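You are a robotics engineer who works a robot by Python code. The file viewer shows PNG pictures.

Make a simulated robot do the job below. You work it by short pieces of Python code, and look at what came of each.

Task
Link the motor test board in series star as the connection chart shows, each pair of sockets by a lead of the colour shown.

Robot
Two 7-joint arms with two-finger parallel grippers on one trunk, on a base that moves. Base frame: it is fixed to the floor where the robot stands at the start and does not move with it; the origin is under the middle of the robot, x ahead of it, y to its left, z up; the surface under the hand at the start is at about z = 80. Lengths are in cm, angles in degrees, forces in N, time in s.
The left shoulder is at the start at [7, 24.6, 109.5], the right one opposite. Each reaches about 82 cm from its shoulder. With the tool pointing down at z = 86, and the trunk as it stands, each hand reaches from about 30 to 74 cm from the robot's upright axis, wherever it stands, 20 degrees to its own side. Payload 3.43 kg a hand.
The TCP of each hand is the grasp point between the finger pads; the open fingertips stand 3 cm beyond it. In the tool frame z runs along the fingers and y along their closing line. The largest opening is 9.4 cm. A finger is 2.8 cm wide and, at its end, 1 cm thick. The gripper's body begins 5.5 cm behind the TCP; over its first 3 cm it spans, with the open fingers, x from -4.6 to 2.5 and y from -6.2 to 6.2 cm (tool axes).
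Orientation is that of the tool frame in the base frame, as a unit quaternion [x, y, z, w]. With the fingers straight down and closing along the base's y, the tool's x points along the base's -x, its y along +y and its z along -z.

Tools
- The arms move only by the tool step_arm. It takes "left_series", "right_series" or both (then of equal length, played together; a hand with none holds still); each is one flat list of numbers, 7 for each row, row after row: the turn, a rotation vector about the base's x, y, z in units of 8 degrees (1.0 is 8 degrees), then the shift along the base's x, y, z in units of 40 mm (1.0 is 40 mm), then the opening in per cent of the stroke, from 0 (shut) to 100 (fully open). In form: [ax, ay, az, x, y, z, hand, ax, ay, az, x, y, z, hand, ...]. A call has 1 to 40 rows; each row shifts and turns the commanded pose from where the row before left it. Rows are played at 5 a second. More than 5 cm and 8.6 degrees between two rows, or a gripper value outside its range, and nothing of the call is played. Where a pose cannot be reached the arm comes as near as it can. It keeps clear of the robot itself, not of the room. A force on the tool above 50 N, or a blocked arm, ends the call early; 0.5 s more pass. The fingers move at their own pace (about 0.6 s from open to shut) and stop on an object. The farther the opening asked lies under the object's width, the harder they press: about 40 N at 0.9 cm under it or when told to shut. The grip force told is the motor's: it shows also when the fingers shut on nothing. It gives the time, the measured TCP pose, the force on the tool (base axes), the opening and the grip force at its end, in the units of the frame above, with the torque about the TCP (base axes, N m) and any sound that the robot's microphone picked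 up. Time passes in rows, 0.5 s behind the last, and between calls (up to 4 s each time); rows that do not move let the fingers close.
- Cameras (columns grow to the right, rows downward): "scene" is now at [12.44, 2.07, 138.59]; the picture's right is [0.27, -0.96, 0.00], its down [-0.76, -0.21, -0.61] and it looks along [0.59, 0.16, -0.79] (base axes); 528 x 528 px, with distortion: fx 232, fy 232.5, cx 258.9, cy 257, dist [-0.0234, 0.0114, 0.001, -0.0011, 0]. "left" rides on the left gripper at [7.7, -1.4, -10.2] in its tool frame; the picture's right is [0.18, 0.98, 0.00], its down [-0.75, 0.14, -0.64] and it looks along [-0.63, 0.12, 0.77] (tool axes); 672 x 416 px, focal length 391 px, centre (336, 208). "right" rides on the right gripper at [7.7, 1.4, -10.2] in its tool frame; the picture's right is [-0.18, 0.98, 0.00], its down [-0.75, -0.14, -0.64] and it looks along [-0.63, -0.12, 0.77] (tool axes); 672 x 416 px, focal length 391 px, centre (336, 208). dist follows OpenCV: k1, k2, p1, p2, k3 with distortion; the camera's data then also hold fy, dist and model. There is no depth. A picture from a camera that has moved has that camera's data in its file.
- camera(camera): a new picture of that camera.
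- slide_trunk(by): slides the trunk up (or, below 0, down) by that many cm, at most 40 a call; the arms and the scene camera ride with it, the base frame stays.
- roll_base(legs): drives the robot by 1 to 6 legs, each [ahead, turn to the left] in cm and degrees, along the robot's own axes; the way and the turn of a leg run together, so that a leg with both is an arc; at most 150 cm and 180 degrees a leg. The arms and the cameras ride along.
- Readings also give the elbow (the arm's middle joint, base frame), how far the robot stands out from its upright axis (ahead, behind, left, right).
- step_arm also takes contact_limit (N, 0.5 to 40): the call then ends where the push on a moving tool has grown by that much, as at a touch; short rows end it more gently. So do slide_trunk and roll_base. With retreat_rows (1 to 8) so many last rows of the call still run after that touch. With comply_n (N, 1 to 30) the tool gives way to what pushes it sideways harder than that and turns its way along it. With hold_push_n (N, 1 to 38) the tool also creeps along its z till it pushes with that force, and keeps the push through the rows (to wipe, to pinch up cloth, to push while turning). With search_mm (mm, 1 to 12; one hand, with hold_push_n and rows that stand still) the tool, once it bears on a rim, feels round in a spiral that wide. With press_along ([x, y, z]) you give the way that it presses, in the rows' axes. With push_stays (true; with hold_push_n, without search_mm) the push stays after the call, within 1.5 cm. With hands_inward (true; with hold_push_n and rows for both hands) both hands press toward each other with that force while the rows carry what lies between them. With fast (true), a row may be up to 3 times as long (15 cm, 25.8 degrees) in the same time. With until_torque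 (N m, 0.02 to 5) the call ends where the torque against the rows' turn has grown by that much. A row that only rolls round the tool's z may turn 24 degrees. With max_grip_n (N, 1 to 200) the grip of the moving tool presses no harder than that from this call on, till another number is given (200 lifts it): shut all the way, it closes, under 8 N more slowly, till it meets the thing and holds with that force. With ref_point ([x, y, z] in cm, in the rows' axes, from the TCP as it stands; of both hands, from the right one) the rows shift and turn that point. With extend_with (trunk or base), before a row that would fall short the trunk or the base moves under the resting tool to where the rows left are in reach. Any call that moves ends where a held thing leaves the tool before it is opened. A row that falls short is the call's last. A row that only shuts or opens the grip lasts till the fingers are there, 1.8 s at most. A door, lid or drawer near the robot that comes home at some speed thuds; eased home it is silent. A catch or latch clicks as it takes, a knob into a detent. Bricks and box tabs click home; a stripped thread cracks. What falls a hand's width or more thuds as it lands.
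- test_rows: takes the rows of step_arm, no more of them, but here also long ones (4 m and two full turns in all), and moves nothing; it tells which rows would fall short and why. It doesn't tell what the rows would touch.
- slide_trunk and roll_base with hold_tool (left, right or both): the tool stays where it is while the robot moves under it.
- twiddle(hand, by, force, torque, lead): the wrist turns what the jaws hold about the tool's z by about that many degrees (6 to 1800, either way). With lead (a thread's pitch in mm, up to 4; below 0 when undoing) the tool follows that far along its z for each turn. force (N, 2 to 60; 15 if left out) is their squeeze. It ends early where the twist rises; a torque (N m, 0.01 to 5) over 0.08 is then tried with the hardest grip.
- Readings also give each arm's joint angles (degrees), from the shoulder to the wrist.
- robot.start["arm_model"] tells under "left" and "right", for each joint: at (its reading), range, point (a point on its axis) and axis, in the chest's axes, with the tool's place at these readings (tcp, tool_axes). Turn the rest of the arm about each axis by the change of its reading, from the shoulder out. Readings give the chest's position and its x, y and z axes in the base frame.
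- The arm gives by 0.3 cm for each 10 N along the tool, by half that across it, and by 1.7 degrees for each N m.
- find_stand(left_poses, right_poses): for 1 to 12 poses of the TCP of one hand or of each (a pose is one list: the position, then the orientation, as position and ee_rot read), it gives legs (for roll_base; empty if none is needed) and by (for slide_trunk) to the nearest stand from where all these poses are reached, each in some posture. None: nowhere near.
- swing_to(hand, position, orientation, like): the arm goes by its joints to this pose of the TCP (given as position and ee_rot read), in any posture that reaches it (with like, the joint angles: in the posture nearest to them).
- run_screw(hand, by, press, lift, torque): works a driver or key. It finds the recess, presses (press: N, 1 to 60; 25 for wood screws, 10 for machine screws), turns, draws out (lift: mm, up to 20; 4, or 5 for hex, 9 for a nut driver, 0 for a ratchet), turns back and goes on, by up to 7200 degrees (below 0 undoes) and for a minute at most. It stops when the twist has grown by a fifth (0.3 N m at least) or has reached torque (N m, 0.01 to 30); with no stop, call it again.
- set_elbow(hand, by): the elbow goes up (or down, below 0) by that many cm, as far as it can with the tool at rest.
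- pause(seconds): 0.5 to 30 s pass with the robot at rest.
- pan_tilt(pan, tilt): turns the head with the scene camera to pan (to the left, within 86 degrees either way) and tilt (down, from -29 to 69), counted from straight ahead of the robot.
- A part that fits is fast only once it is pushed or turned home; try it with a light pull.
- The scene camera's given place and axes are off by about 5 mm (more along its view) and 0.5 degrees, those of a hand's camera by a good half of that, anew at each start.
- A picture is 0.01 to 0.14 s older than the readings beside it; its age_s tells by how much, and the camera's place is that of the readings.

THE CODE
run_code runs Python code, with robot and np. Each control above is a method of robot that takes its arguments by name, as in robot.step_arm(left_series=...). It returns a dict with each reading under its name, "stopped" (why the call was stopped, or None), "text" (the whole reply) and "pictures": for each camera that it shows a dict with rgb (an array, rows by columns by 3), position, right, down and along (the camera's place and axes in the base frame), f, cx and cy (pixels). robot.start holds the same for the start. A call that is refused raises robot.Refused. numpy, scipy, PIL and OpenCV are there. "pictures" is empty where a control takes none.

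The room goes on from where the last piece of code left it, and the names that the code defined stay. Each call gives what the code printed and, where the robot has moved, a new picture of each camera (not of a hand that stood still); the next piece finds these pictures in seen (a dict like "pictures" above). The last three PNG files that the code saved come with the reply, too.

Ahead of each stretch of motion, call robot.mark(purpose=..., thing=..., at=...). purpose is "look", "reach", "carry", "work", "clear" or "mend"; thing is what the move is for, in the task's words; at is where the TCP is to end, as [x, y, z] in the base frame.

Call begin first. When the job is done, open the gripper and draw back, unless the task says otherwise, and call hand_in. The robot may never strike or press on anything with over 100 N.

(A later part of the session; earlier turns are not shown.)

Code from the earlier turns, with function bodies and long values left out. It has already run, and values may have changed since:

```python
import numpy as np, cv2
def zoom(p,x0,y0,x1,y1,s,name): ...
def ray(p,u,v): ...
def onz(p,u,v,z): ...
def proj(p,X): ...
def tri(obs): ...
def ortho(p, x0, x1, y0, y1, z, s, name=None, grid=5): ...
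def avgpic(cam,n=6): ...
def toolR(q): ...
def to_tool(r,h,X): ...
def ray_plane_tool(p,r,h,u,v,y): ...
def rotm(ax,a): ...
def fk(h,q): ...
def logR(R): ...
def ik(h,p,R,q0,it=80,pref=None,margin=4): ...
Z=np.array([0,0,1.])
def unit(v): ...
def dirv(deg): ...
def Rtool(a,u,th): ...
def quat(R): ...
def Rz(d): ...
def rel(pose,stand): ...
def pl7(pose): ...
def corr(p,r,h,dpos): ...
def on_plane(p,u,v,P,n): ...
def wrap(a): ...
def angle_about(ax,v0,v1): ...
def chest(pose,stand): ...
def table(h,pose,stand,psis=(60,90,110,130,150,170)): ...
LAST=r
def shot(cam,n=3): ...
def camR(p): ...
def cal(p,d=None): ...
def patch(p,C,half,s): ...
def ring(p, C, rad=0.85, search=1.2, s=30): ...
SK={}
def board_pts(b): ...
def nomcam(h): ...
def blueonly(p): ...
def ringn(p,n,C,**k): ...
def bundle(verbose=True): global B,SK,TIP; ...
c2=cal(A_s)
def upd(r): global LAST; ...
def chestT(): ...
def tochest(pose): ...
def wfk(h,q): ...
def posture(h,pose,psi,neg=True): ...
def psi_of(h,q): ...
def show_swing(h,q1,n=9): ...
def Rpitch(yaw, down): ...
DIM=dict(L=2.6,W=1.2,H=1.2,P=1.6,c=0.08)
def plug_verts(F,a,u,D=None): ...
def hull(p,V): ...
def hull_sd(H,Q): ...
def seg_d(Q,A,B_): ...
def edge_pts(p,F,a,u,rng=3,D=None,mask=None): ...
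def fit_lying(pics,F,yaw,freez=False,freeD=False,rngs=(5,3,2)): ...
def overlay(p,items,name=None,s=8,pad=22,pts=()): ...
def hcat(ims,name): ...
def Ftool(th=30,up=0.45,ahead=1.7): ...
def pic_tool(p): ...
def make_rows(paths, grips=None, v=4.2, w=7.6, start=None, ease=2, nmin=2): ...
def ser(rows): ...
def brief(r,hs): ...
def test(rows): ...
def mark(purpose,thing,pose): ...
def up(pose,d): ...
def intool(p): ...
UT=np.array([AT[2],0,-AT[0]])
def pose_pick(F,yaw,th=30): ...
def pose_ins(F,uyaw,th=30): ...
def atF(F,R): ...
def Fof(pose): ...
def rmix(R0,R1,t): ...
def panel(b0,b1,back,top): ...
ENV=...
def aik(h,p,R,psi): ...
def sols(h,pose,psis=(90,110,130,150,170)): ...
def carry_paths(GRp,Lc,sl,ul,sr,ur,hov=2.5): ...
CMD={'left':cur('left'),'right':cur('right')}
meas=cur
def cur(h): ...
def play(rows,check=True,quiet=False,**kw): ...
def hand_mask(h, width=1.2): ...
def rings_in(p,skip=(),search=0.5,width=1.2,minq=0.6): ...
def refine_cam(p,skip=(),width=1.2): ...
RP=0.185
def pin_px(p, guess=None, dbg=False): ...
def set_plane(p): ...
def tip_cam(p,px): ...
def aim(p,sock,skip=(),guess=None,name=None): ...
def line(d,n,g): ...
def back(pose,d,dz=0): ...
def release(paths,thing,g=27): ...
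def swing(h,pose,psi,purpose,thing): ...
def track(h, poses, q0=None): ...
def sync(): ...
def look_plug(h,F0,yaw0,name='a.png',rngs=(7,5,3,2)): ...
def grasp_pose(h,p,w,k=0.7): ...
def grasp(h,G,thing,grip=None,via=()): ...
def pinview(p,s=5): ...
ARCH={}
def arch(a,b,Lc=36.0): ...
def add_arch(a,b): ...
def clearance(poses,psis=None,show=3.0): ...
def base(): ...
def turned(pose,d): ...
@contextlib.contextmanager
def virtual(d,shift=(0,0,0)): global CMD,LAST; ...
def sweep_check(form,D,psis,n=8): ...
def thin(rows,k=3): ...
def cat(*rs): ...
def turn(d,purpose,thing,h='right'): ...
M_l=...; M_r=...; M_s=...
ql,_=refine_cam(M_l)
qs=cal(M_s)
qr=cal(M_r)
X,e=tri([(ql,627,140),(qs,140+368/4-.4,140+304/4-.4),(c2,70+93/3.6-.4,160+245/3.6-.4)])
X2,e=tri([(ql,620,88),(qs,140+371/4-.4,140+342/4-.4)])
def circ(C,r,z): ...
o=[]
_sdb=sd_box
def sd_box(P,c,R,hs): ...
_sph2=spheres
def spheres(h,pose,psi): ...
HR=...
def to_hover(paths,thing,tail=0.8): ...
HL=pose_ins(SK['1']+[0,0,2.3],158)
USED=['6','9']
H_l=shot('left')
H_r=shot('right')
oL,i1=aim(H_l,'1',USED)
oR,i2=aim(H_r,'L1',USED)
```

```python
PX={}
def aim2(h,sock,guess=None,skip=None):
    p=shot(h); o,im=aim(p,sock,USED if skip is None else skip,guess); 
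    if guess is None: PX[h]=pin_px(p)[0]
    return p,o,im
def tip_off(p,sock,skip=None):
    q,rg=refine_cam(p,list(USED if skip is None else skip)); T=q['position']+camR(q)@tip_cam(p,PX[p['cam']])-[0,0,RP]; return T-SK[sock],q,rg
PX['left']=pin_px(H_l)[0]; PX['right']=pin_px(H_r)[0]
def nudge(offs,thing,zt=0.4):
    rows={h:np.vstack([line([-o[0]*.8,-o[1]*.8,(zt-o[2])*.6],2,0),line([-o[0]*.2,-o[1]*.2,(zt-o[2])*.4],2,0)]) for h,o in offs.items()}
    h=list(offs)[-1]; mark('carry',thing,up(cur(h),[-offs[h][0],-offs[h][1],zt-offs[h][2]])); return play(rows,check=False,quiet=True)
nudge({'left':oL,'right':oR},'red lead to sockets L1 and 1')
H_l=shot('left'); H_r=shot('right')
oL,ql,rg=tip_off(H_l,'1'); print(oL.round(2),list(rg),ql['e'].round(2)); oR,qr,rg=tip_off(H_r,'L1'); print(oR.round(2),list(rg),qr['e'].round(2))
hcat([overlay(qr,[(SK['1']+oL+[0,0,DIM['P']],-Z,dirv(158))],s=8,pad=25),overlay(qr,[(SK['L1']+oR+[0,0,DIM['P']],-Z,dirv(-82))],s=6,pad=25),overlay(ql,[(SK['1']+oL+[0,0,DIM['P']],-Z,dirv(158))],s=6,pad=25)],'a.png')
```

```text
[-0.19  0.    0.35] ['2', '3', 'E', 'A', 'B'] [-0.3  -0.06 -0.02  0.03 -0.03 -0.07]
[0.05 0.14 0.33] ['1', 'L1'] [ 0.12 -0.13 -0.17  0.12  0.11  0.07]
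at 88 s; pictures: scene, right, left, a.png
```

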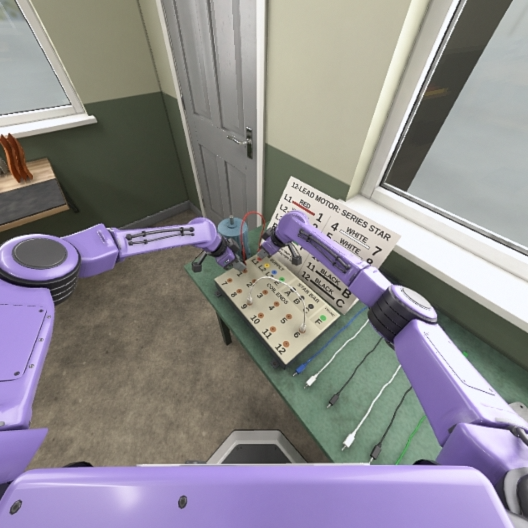

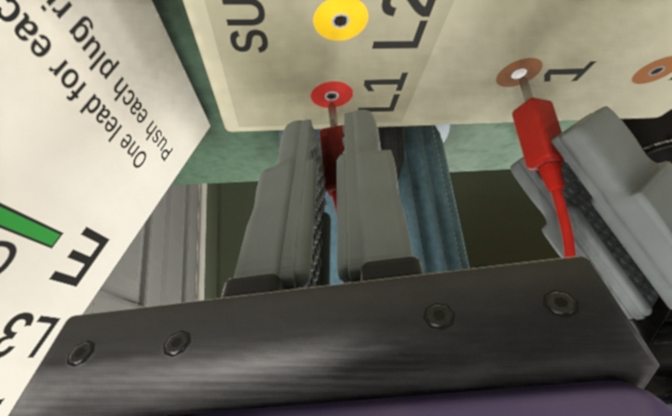

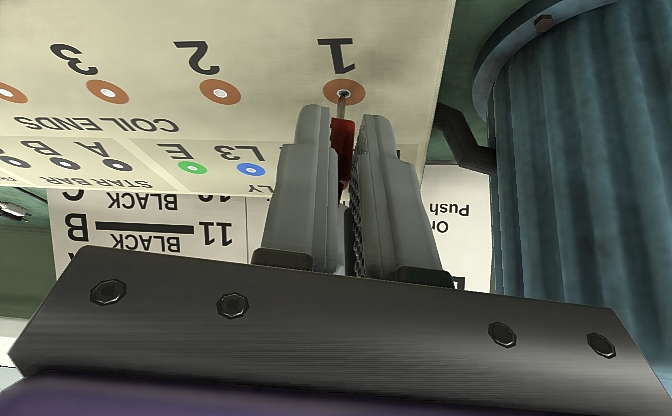

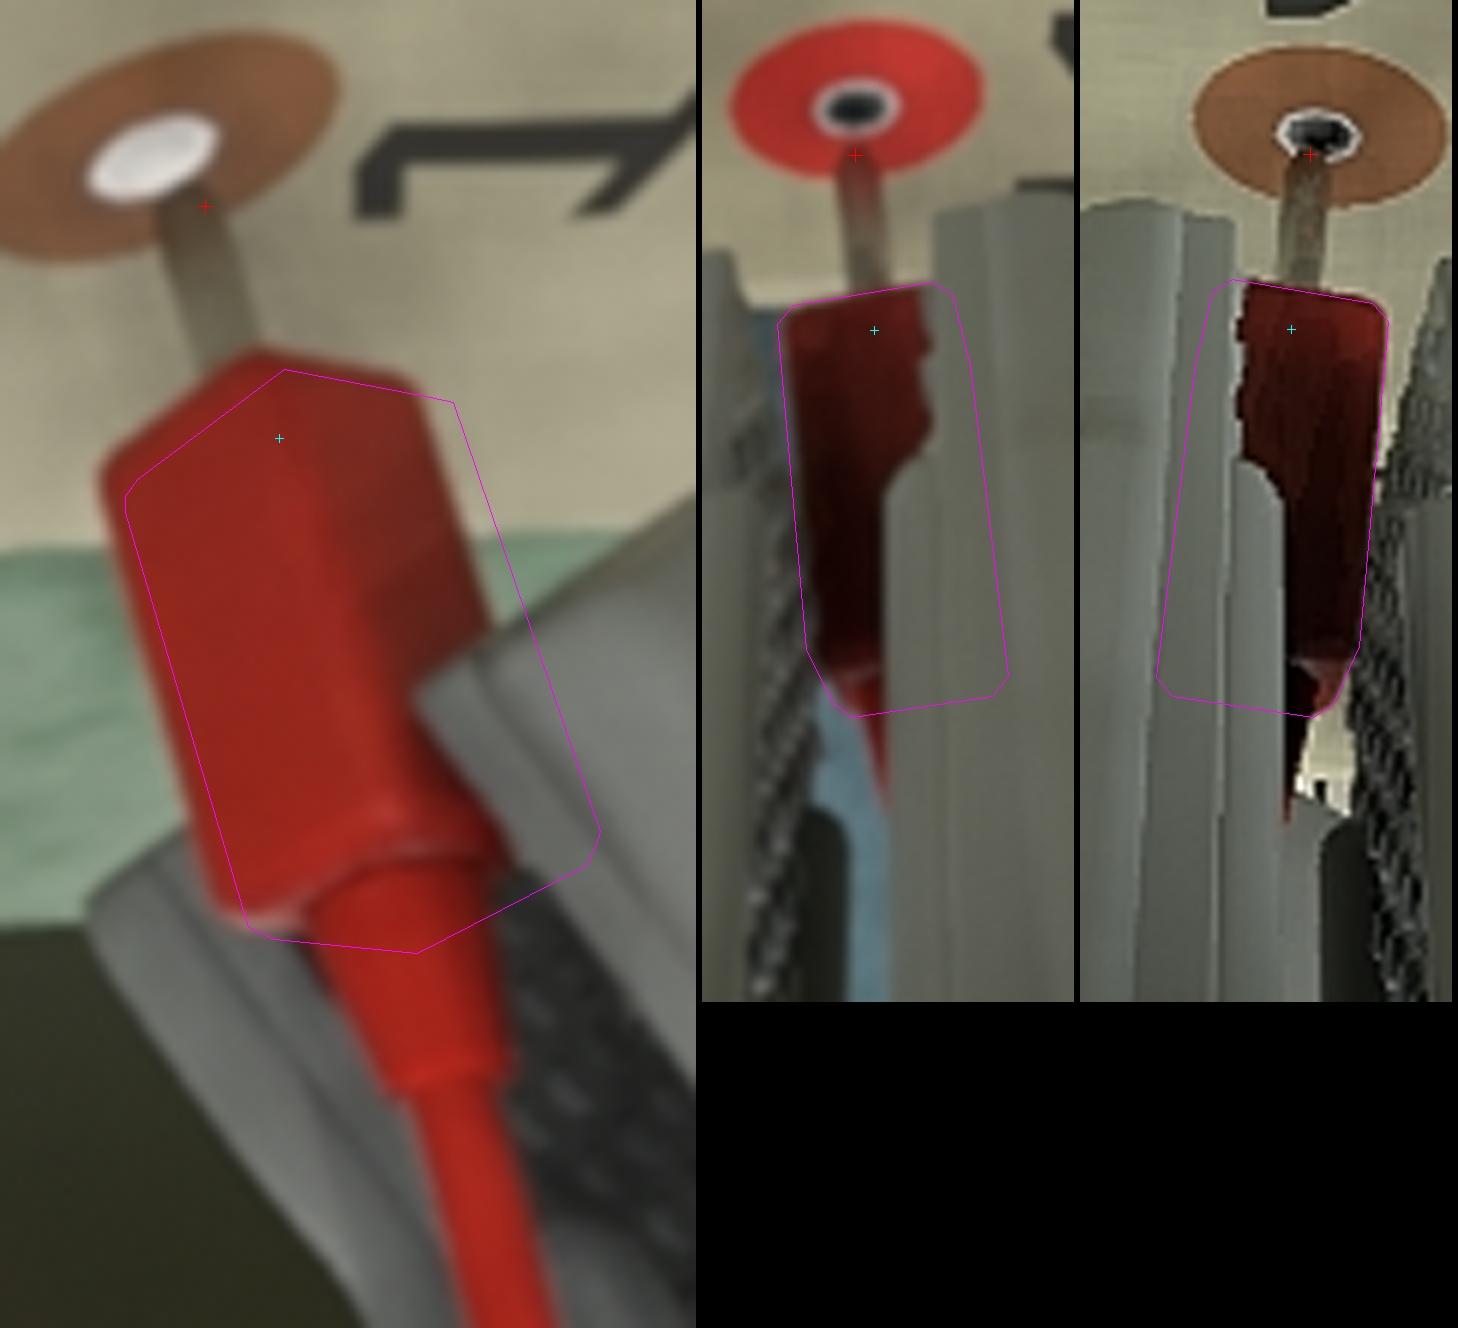

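```python
def enter(offs,thing,depth=0.6):
    rows={}
    for h,o in offs.items():
        a=max(o[2]-0.12,0.05); rows[h]=np.vstack([line([-o[0],-o[1],-a*0.5],1,0),line([0,0,-a*0.5],1,0),line([0,0,-(o[2]-a+depth)],4,0)])
    h=list(offs)[-1]; mark('work',thing,up(cur(h),[0,0,-offs[h][2]-1.4])); return play(rows,check=False,contact_limit=5)
def press(h,thing,rest=0.8):
    mark('work',thing,up(cur(h),[0,0,-rest])); r=play({h:line([0,0,-(rest+1.2)],8,0)},check=False,contact_limit=20); return r
r=enter({'left':np.array([-0.06,-0.04,0.28]),'right':np.array([0.04,0.18,0.3])},'red lead plugs into sockets 1 and L1')
def depths(socks,name='a.png'):
    ims=[];out={}
    for h,s_ in socks.items():
        p=shot(h,2); o,q,rg=tip_off(p,s_,USED+[s_]); out[h]=o; print(h,s_,'tip-socket',o.round(2),list(rg)); ims.append(overlay(q,[(SK[s_]+o+[0,0,DIM['P']],-Z,unit(cur(h)[1]@UT))],s=6,pad=28))
    if name: hcat(ims,name)
    return out
o=depths({'left':'1','right':'L1'})
```

```text
t 89.3 stopped stopped in row 6 (left hand): the force on the tool changed by as much as was asked; the commanded pose now lies on the row's line, as far along as the tool got | {}
  left [53.9, 92.03, 90.11] F [-2.6, -0.8, -1.3] w 1.05 g 39.7 q [96.8, 20.4, 54.4, 67.6, -35.5, -44.1, -30.7] psi,L [121.  55.]
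  right [64.04, 88.92, 89.97] F [0.4, 2.1, -0.4] w 1.07 g 40.4 q [66.7, 11.5, 111.9, 50.6, -88.6, -69.6, -1.5] psi,L [65. 59.]
   off cmd [0. 0. 0.] [0. 0. 0.]
   off cmd [0. 0. 0.] [0. 0. 0.]
left 1 tip-socket [-0.07  0.01 -0.14] ['2', '3', 'E', 'A', 'B']
right L1 tip-socket [ 0.01  0.01 -0.23] ['1', 'L2']
at 89 s; pictures: scene, right, left, a.png
```

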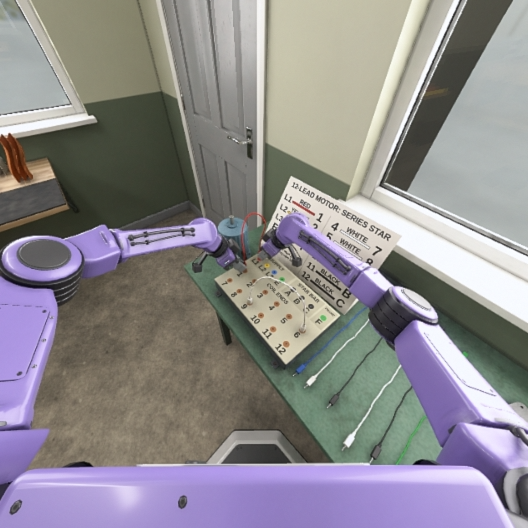

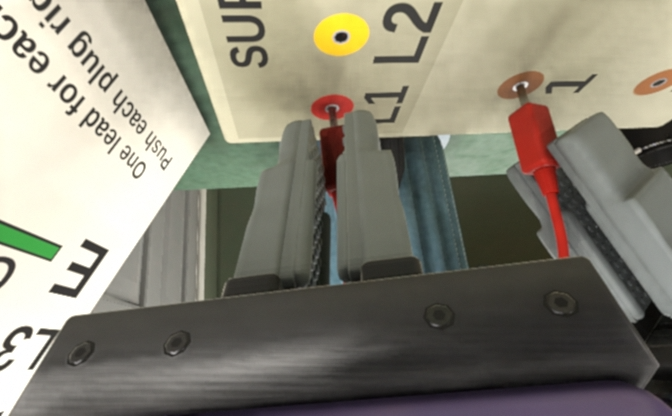

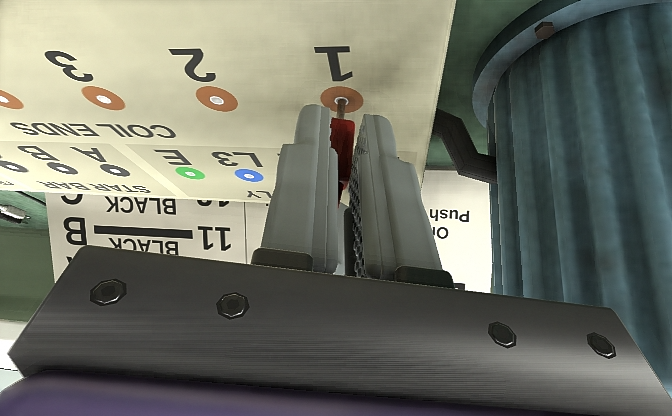

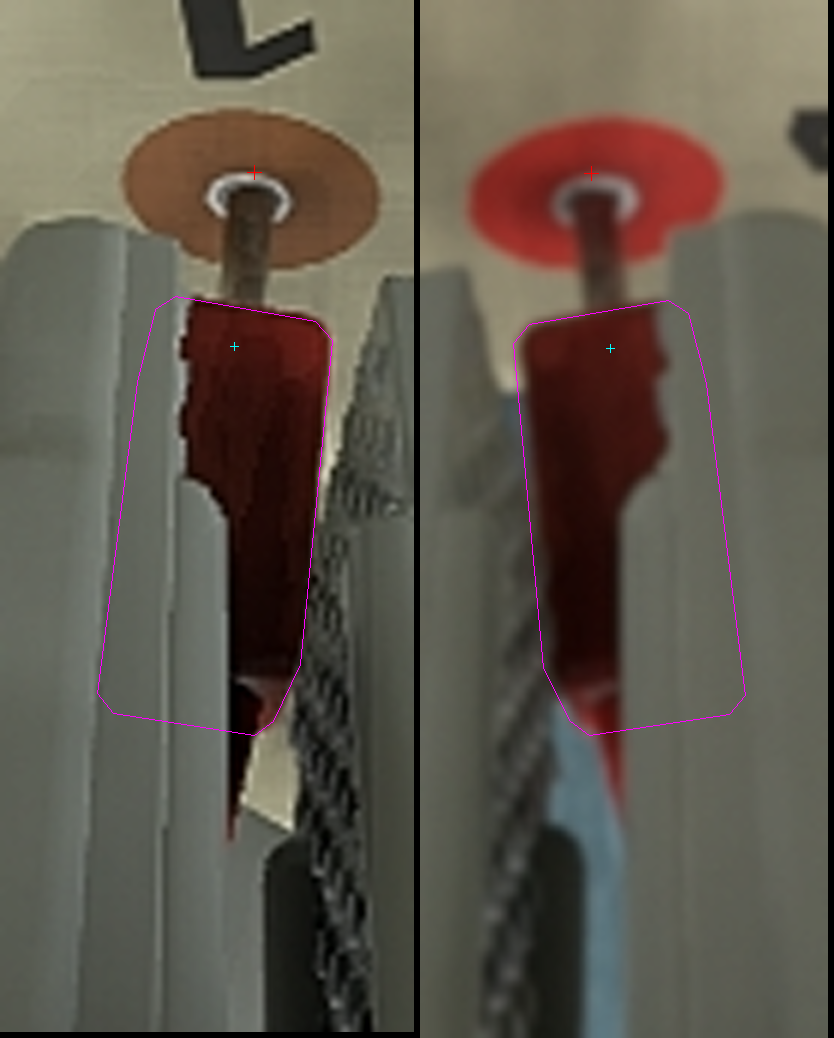

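```python
def press(h,thing,rest=0.8,side=None):
    f=np.array(LAST[h+'_contact_force']); s=np.r_[np.where(np.abs(f[:2])>1.5,f[:2]*0.018,0),0] if side is None else np.array(side)
    n=int(np.ceil((rest+1.2)/0.25)); R=line([0,0,-(rest+1.2)],n,0); R[0,3:6]+=s/4
    mark('work',thing,up(cur(h),[0,0,-rest])); return play({h:R},check=False,contact_limit=20)
press('left','red lead plug into socket 1',1.2); press('right','red lead plug into socket L1',1.17)
o=depths({'left':'1','right':'L1'})
```

```text
t 91.6 stopped None | {'heard': 'snap'}
  left [53.74, 91.99, 88.96] F [-3.7, -1.1, 18.8] w 1.05 g 39.8 q [94.6, 20.2, 54.7, 66.2, -35.6, -42.3, -33.0] psi,L [121.  56.]
   off cmd [-0.11 -0.04  1.25] [ 0.03 -0.97  0.07]
t 93.5 stopped stopped in row 7 (right hand): the force on the tool changed by as much as was asked; the commanded pose now lies on the row's line, as far along as the tool got | {}
  right [64.04, 89.05, 89.88] F [0.2, 2.7, 1.3] w 1.07 g 39.5 q [67.0, 11.7, 110.8, 50.6, -88.4, -68.3, -1.9] psi,L [66. 59.]
   off cmd [0. 0. 0.] [0. 0. 0.]
left 1 tip-socket [-0.09  0.02 -1.29] ['2', '3', 'E', 'A', 'B']
right L1 tip-socket [ 0.01 -0.01 -0.23] ['1', 'L2']
at 94 s; pictures: scene, left, a.png
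```

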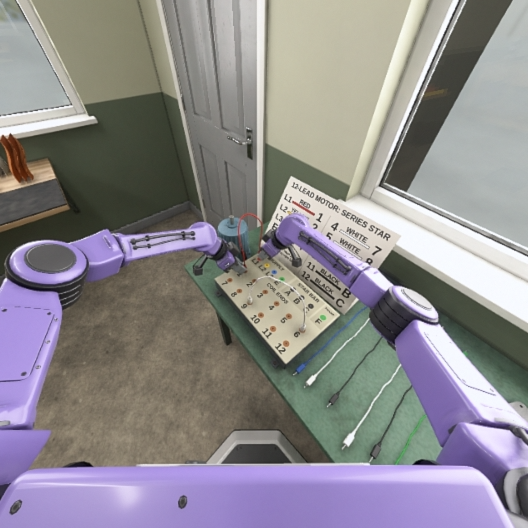

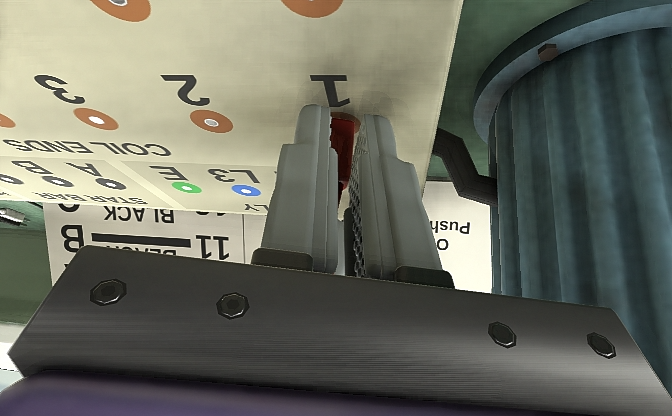

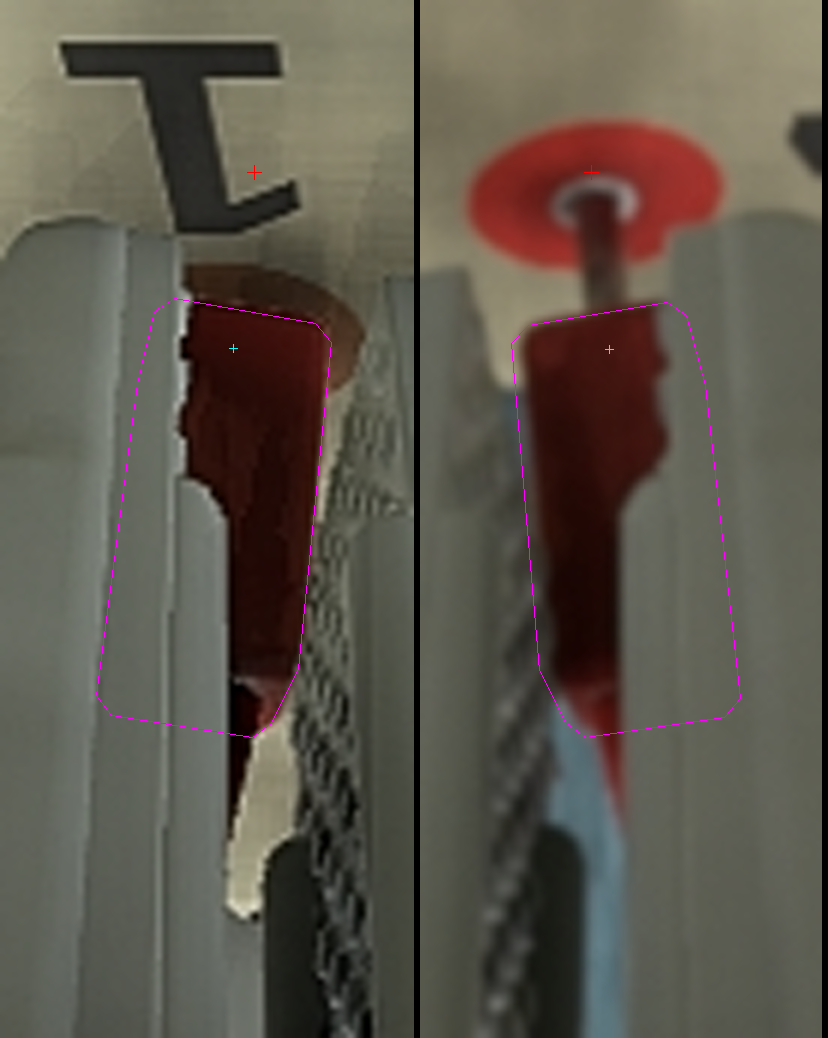

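```python
mark('mend','red lead plug into socket L1',up(cur('right'),[0,0.15,-0.5]))
r=play({'left':line([0,0,1.2],3,0),'right':np.vstack([line([0,0.1,0.12],2,0),line([0,0.05,0],1,0)])},check=False)
o=depths({'right':'L1'},None)
r=play({'right':line([0,0,-0.9],5,0)},check=False,contact_limit=6)
o=depths({'right':'L1'})
```

```text
t 94.6 stopped None | {}
  left [53.83, 92.02, 89.16] F [-4.1, -4.1, -9.1] w 1.05 g 39.9 q [95.8, 20.0, 54.2, 66.7, -34.8, -43.7, -31.9] psi,L [121.  55.]
  right [64.09, 89.15, 89.99] F [0.0, -1.0, -0.4] w 1.07 g 39.7 q [67.4, 11.4, 110.6, 50.2, -87.8, -69.2, -1.4] psi,L [66. 59.]
   off cmd [-0.02 -0.01  0.25] [-0.22  0.16  0.04]
   off cmd [ 0.05 -0.05 -0.01] [-0.77  0.38 -0.05]
right L1 tip-socket [ 0.    0.04 -0.26] ['1', 'L2']
t 96.3 stopped stopped in row 5 (right hand): the force on the tool changed by as much as was asked; the commanded pose now lies on the row's line, as far along as the tool got | {}
  right [64.06, 89.04, 89.21] F [0.6, -1.2, -1.2] w 1.07 g 40.2 q [67.1, 11.2, 110.1, 49.4, -87.7, -68.0, -2.4] psi,L [66. 59.]
   off cmd [0. 0. 0.] [0. 0. 0.]
right L1 tip-socket [ 0.01  0.03 -0.77] ['1', 'L2']
at 96 s; pictures: scene, right, left, a.png
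```

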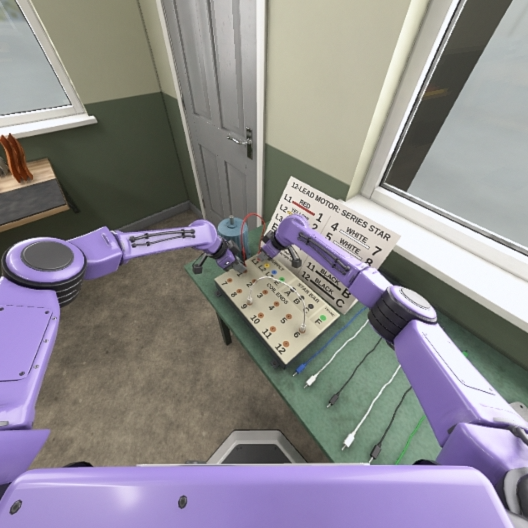

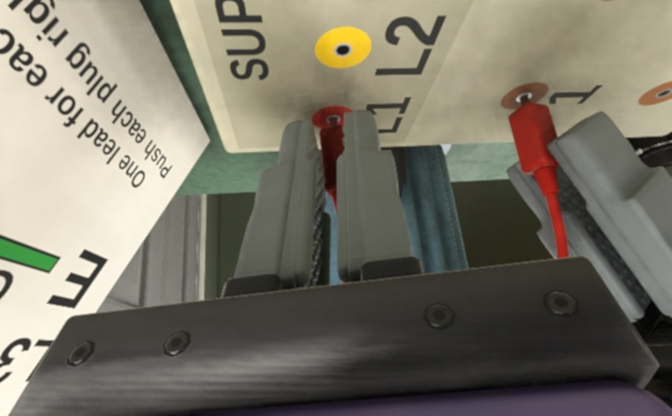

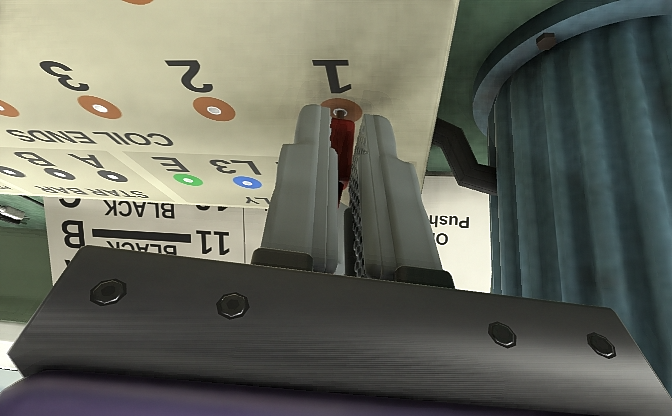

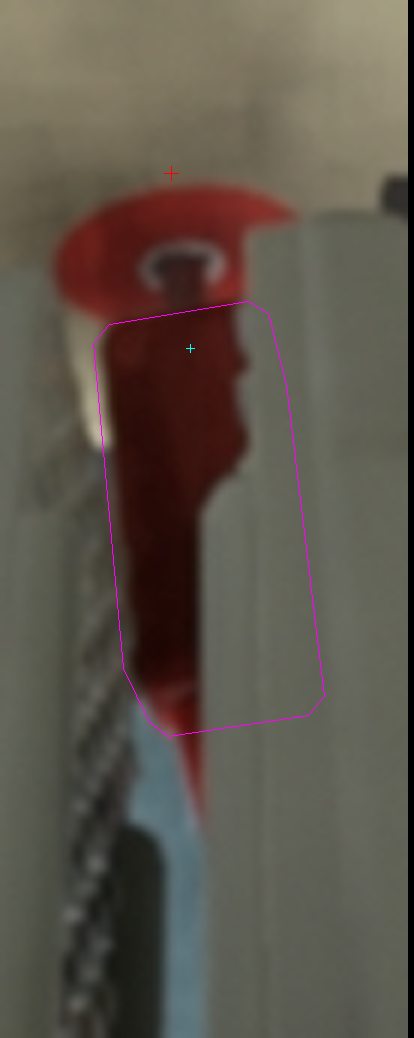

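```python
def press(h,thing,rest=0.6,side=None,purpose='work'):
    f=np.array(LAST[h+'_contact_force']); s=np.r_[np.where(np.abs(f[:2])>1.5,f[:2]*0.025,0),0] if side is None else np.array(side)
    n=int(np.ceil((rest+2.2)/0.25)); R=line([0,0,-(rest+2.2)],n,0); R[0,3:6]+=s/4
    mark(purpose,thing,up(cur(h),[0,0,-rest])); return play({h:R},check=False,contact_limit=20)
r=press('right','red lead plug into socket L1',0.63); print(r['left_contact_force'],r['left_position'])
o=depths({'left':'1','right':'L1'})
```

```text
t 98.7 stopped stopped in row 9 (right hand): the force on the tool changed by as much as was asked; the commanded pose now lies on the row's line, as far along as the tool got | {'heard': 'snap'}
  right [64.07, 88.99, 88.8] F [1.4, -1.9, 2.8] w 1.07 g 39.7 q [67.0, 11.3, 108.9, 48.8, -87.1, -66.0, -3.4] psi,L [67. 59.]
   off cmd [0. 0. 0.] [0. 0. 0.]
[-1.5, -1.0, 3.8] [53.72, 91.95, 89.6]
left 1 tip-socket [-0.08  0.02 -0.7 ] ['2', '3', 'E', 'A', 'B']
right L1 tip-socket [ 0.01  0.04 -1.38] ['1', 'L2']
at 99 s; pictures: scene, right, a.png
```

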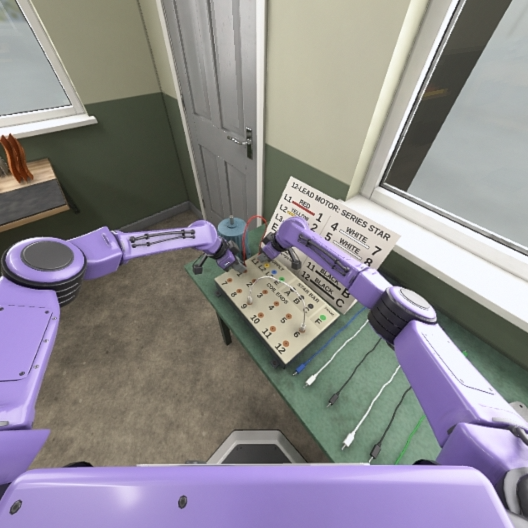

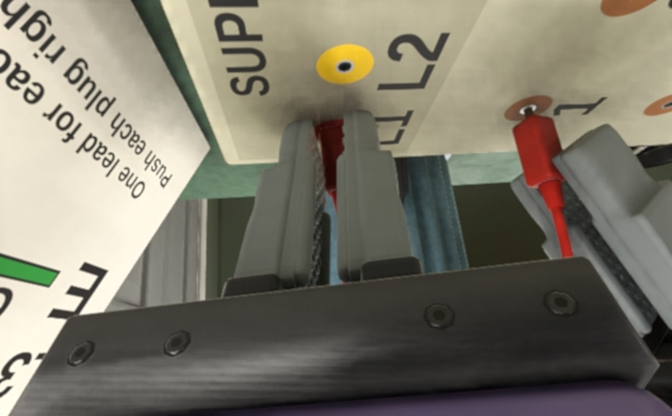

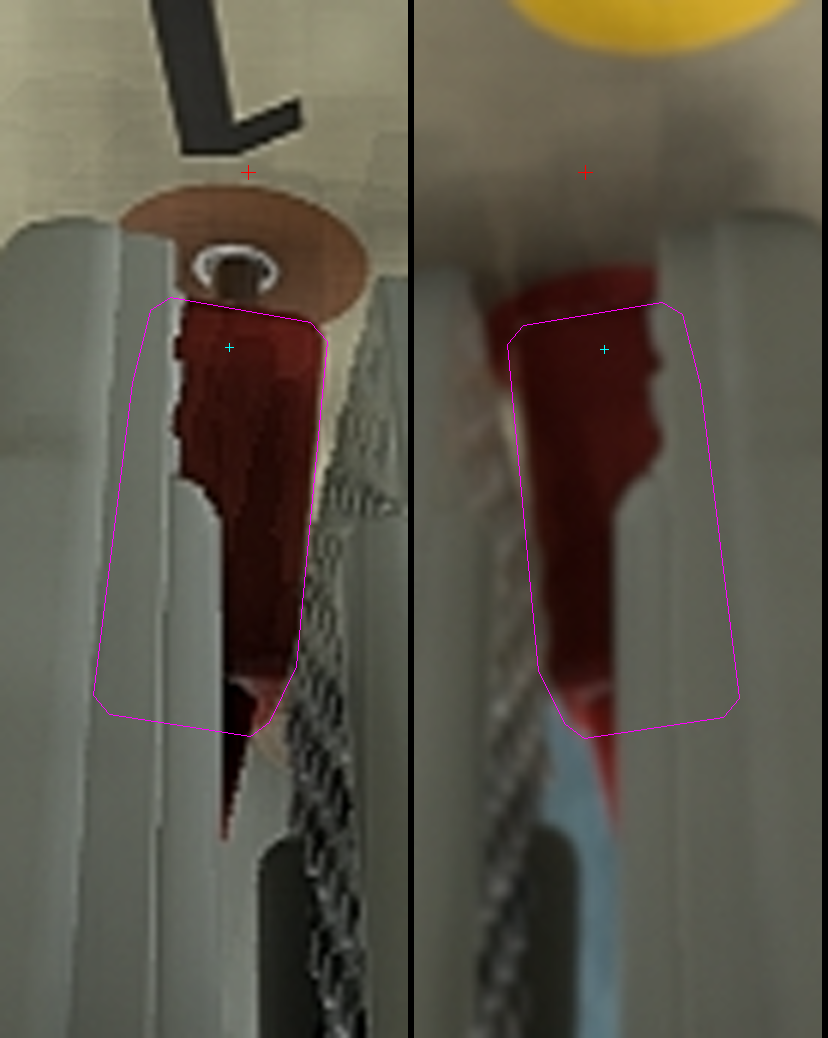

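```python
r=press('left','red lead plug into socket 1',0.62,purpose='mend')
def pull(hs,thing,target=-3.0):
    rows={h:np.vstack([line([0,0,float(np.clip((max(LAST[h+'_contact_force'][2],0)-target)*0.03,0.1,0.26))],2,0),line([0,0,0],1,0)]) for h in hs}
    mark('work',thing+', light pull',up(cur(hs[-1]),[0,0,0.2])); return play(rows,check=False)
if r.get('heard'): pull(['left','right'],'red lead')
o=depths({'left':'1','right':'L1'})
```

```text
t 101.0 stopped stopped in row 9 (left hand): the force on the tool changed by as much as was asked; the commanded pose now lies on the row's line, as far along as the tool got | {}
  left [53.73, 91.98, 88.86] F [-1.8, -0.8, 3.4] w 1.05 g 40.0 q [95.1, 20.0, 54.1, 66.3, -34.7, -42.5, -33.2] psi,L [121.  56.]
   off cmd [0. 0. 0.] [0. 0. 0.]
left 1 tip-socket [-0.06  0.02 -1.29] ['2', '3', 'E', 'A', 'B']
right L1 tip-socket [ 0.02  0.   -1.35] ['1', 'L2']
at 101 s; pictures: scene, left, a.png
```

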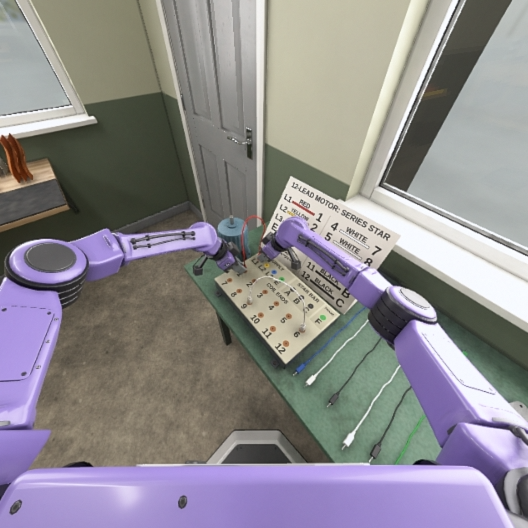

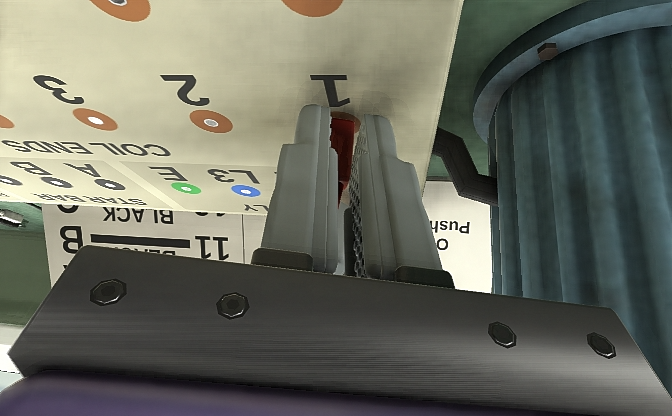

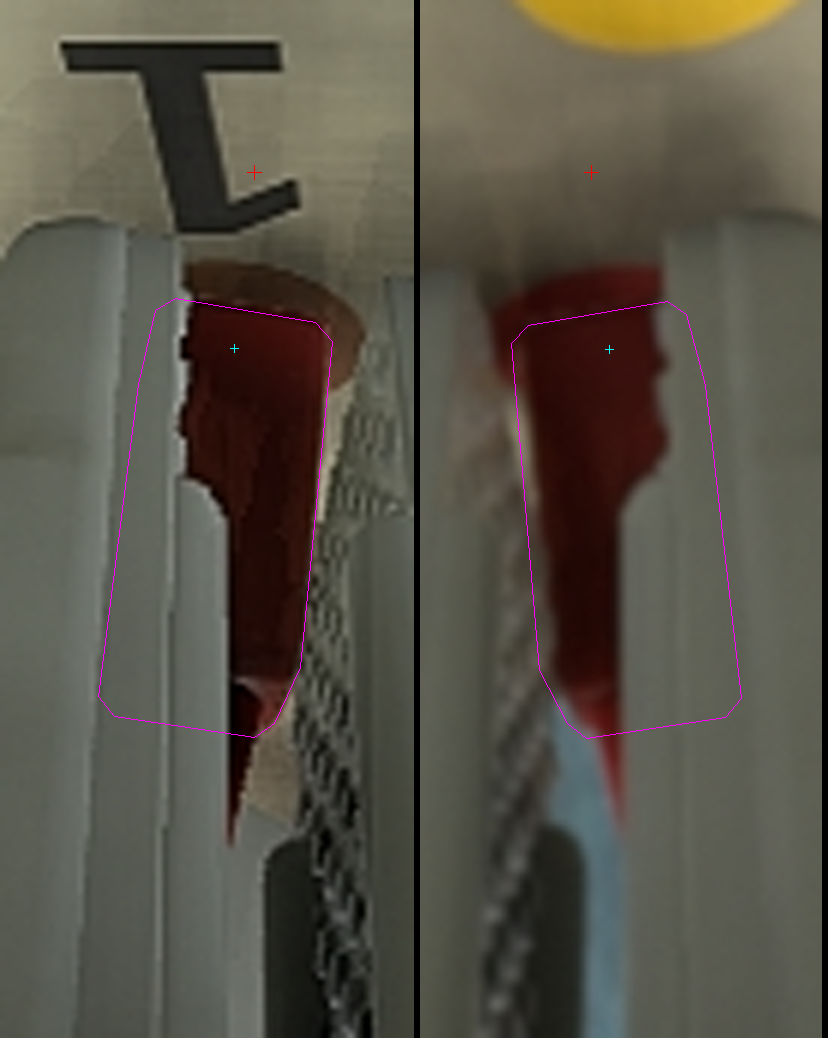

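```python
z0={h:meas(h)[0][2] for h in CMD}
mark('work','red lead, light pull',up(cur('left'),[0,0,0.3]))
r=play({'left':np.vstack([line([-0.03,0,0.33],3,0),line([0,0,0],2,0)]),'right':np.vstack([line([0,0,0.24],3,0),line([0,0,0],2,0)])},check=False)
o=depths({'left':'1','right':'L1'},None)
```

```text
t 102.1 stopped None | {}
  left [53.75, 91.97, 88.87] F [-1.4, -1.0, -1.5] w 1.05 g 40.1 q [95.4, 20.0, 53.9, 66.6, -34.7, -42.4, -32.9] psi,L [122.  55.]
  right [64.05, 89.03, 88.83] F [-2.7, -3.5, 1.1] w 1.07 g 40.3 q [67.3, 11.2, 108.4, 49.1, -87.2, -66.3, -2.6] psi,L [68. 59.]
   off cmd [ 0.05 -0.01 -0.32] [0.14 0.12 0.04]
   off cmd [-0.02  0.04 -0.21] [-0.6  -0.21 -0.3 ]
left 1 tip-socket [-0.06  0.   -1.31] ['2', '3', 'E', 'A', 'B']
right L1 tip-socket [ 0.02  0.03 -1.37] ['1', 'L2']
at 102 s; pictures: scene
```

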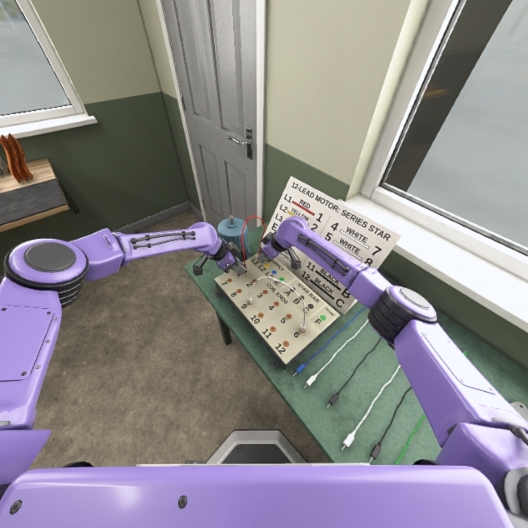

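```python
r=play({'left':np.vstack([line([0,0,0.22],2,0),line([0,0,0],3,0)]),'right':np.vstack([line([-0.04,-0.05,0.25],2,0),line([0,0,0],3,0)])},check=False)
o=depths({'left':'1','right':'L1'},None)
```

```text
t 103.2 stopped None | {}
  left [53.78, 92.0, 88.89] F [-1.0, -3.7, -5.9] w 1.05 g 40.5 q [95.6, 20.0, 54.0, 66.6, -34.4, -43.0, -32.8] psi,L [122.  55.]
  right [64.12, 89.15, 88.79] F [-1.7, -2.8, -6.6] w 1.07 g 39.9 q [67.5, 11.4, 108.1, 49.5, -87.1, -66.7, -1.9] psi,L [68. 59.]
   off cmd [ 0.08  0.02 -0.52] [-0.13  0.51 -0.06]
   off cmd [ 0.09  0.21 -0.5 ] [-0.91 -0.23 -0.3 ]
left 1 tip-socket [-0.07  0.01 -1.29] ['2', '3', 'E', 'A', 'B']
right L1 tip-socket [ 0.02  0.03 -1.36] ['1', 'L2']
at 103 s; pictures: scene
```

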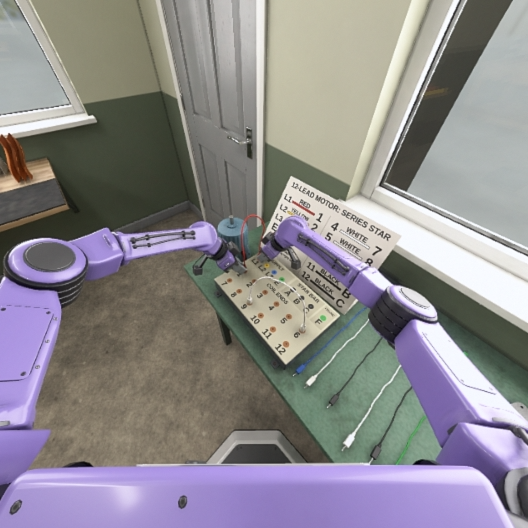

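```python
USED+=['1','L1']; add_arch('1','L1'); print(ARCH['1-L1'][:,2].max())
def Rdown(camyaw):
    x=dirv(camyaw); z=-Z; return np.stack([x,np.cross(z,x),z],1)
def inbase(pose):
    b=base(); return np.r_[b[:2],0]+Rz(b[2])@pose[0],Rz(b[2])@pose[1]
sync()
TL=inbase((np.array([46,10,111.]),Rdown(98))); TR=inbase((np.array([46,-22,111.]),Rdown(-82)))
Lc=cur('left'); Rc=cur('right')
paths={'left':[back(Lc,7,0.5),(back(Lc,15,3)[0],rmix(Lc[1],TL[1],0.3)),TL],'right':[back(Rc,7,0.5),(back(Rc,17,4)[0],rmix(Rc[1],TR[1],0.3)),TR]}
rows,poses=make_rows(paths); print(len(rows['left']),test(rows)); clearance(poses)
for h in poses:
    q,e=track(h,poses[h])[-1]; print(h,q.round(0),round(e,2),np.round(psi_of(h,q)),(wfk(h,q)[2][3]).round(0))
```

```text
103.95415633894272
13 every row is in reach
clear {'arms': (5.1, 0, 'body', 'body'), 'l:motor': (2.6, 0, 'body'), 'l:plug1': (-0.1, 0, 'finger'), 'r:plugL1': (-0.3, 0, 'finger')} plug gap max 31.9
  arches {'l:1-L1': (0.4, 1, 'tip'), 'r:1-L1': (0.2, 1, 'tip')}
left [141.  26.  48. 105. -23. -83.  -4.] 0.0 [134.  43.] [  7.  85. 139.]
right [  92.   55.  105.  111.  -34. -133.    8.] 0.0 [83. 41.] [ 65.  28. 121.]
at 103 s; pictures: scene
```

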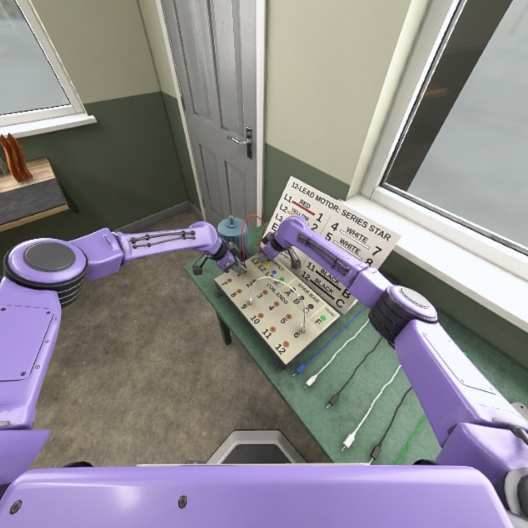

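```python
r=release(paths,'red lead')
N_s=shot('scene',4); zoom(N_s,190,190,350,380,5,'a.png')
def drive(legs,purpose,thing,at):
    robot.mark(purpose=purpose,thing=thing,at=[float(v) for v in at]); r=upd(robot.roll_base(legs=legs)); sync(); print('drive',r['stopped'],r['time'],base()); return r
if r is not None and not r['stopped']:
    b=base(); tgt=np.array([5,3.]); d=b[:2]-tgt; hd=np.degrees(np.arctan2(d[1],d[0]))
    drive([[0,float(hd-b[2])],[-float(np.linalg.norm(d)),0],[0,float(-14-hd)]],'reach','yellow lead and black lead',[52,1.5,111])
    O_s=shot('scene',5); O_l=shot('left'); O_r=shot('right')
```

```text
t 108.0 stopped None | {}
  left [38.7, 82.99, 111.27] F [0.7, 0.6, 0.6] w 2.55 g 0.0 q [141.7, 25.8, 47.9, 104.7, -23.5, -83.1, -4.1] psi,L [135.  43.]
  right [61.33, 60.31, 111.19] F [0.3, 0.1, 0.0] w 2.57 g 0.1 q [92.4, 55.1, 104.5, 110.3, -34.6, -131.7, 6.4] psi,L [83. 41.]
   off cmd [-0.09  0.37  0.27] [ 0.25 -0.33  0.18]
   off cmd [-0.16  0.24  0.19] [ 0.36  0.36 -0.03]
drive None 116.1 [  5.58   2.58 -14.  ]
at 116 s; pictures: scene, right, left, a.png
```

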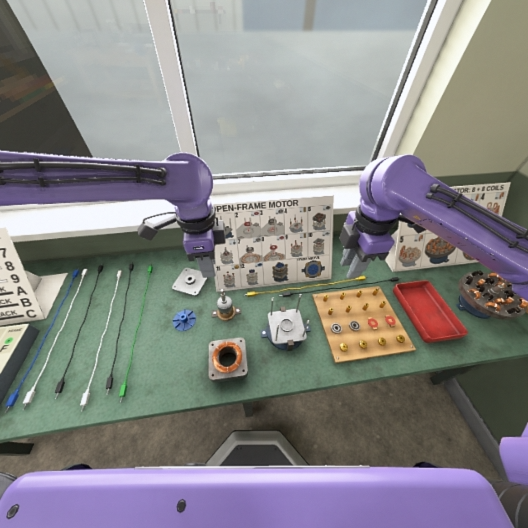

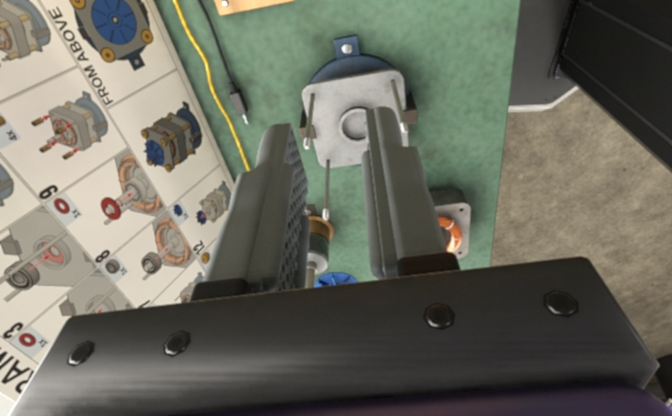

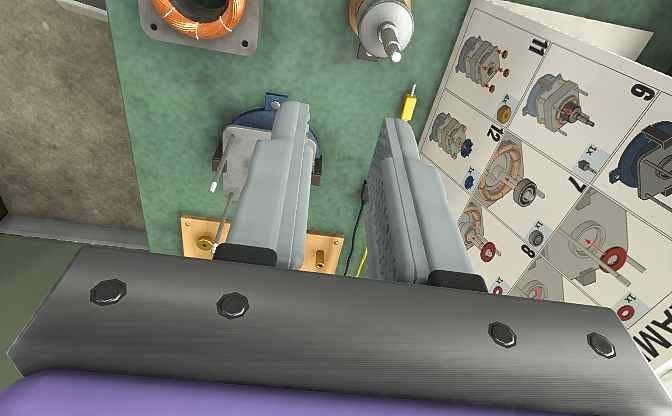

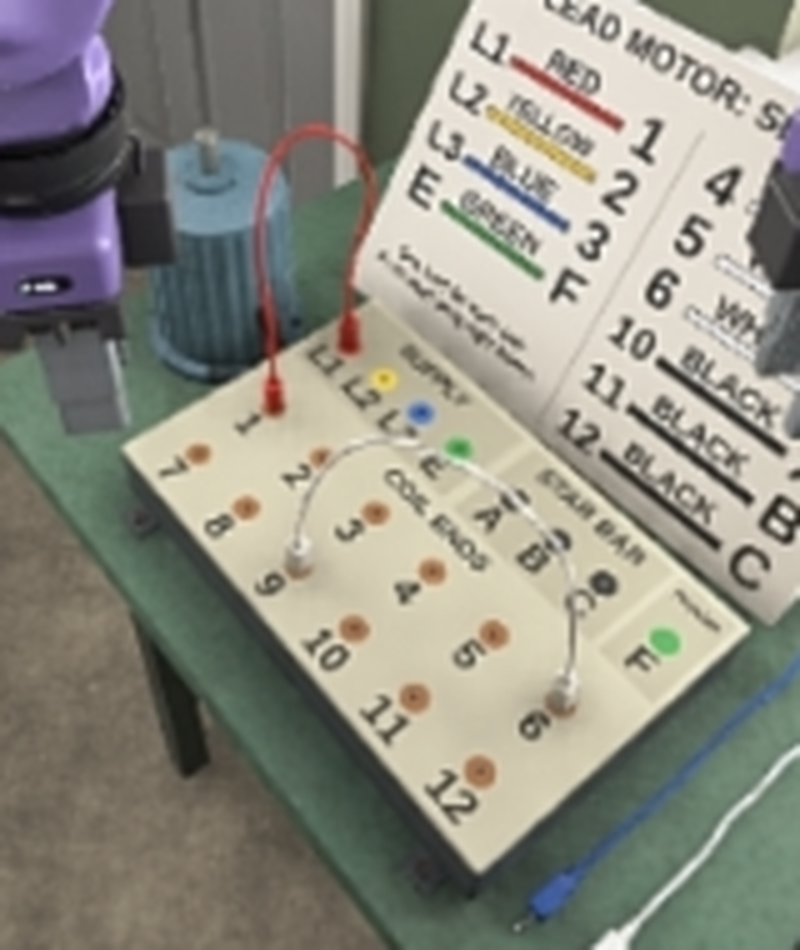

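```python
zoom(O_s,165,180,425,390,4.5,'a.png'); zoom(O_r,200,40,460,300,4,'b.png'); zoom(O_l,190,0,500,280,3.6,'c.png')
```

```text
at 116 s; pictures: a.png, b.png, c.png
```

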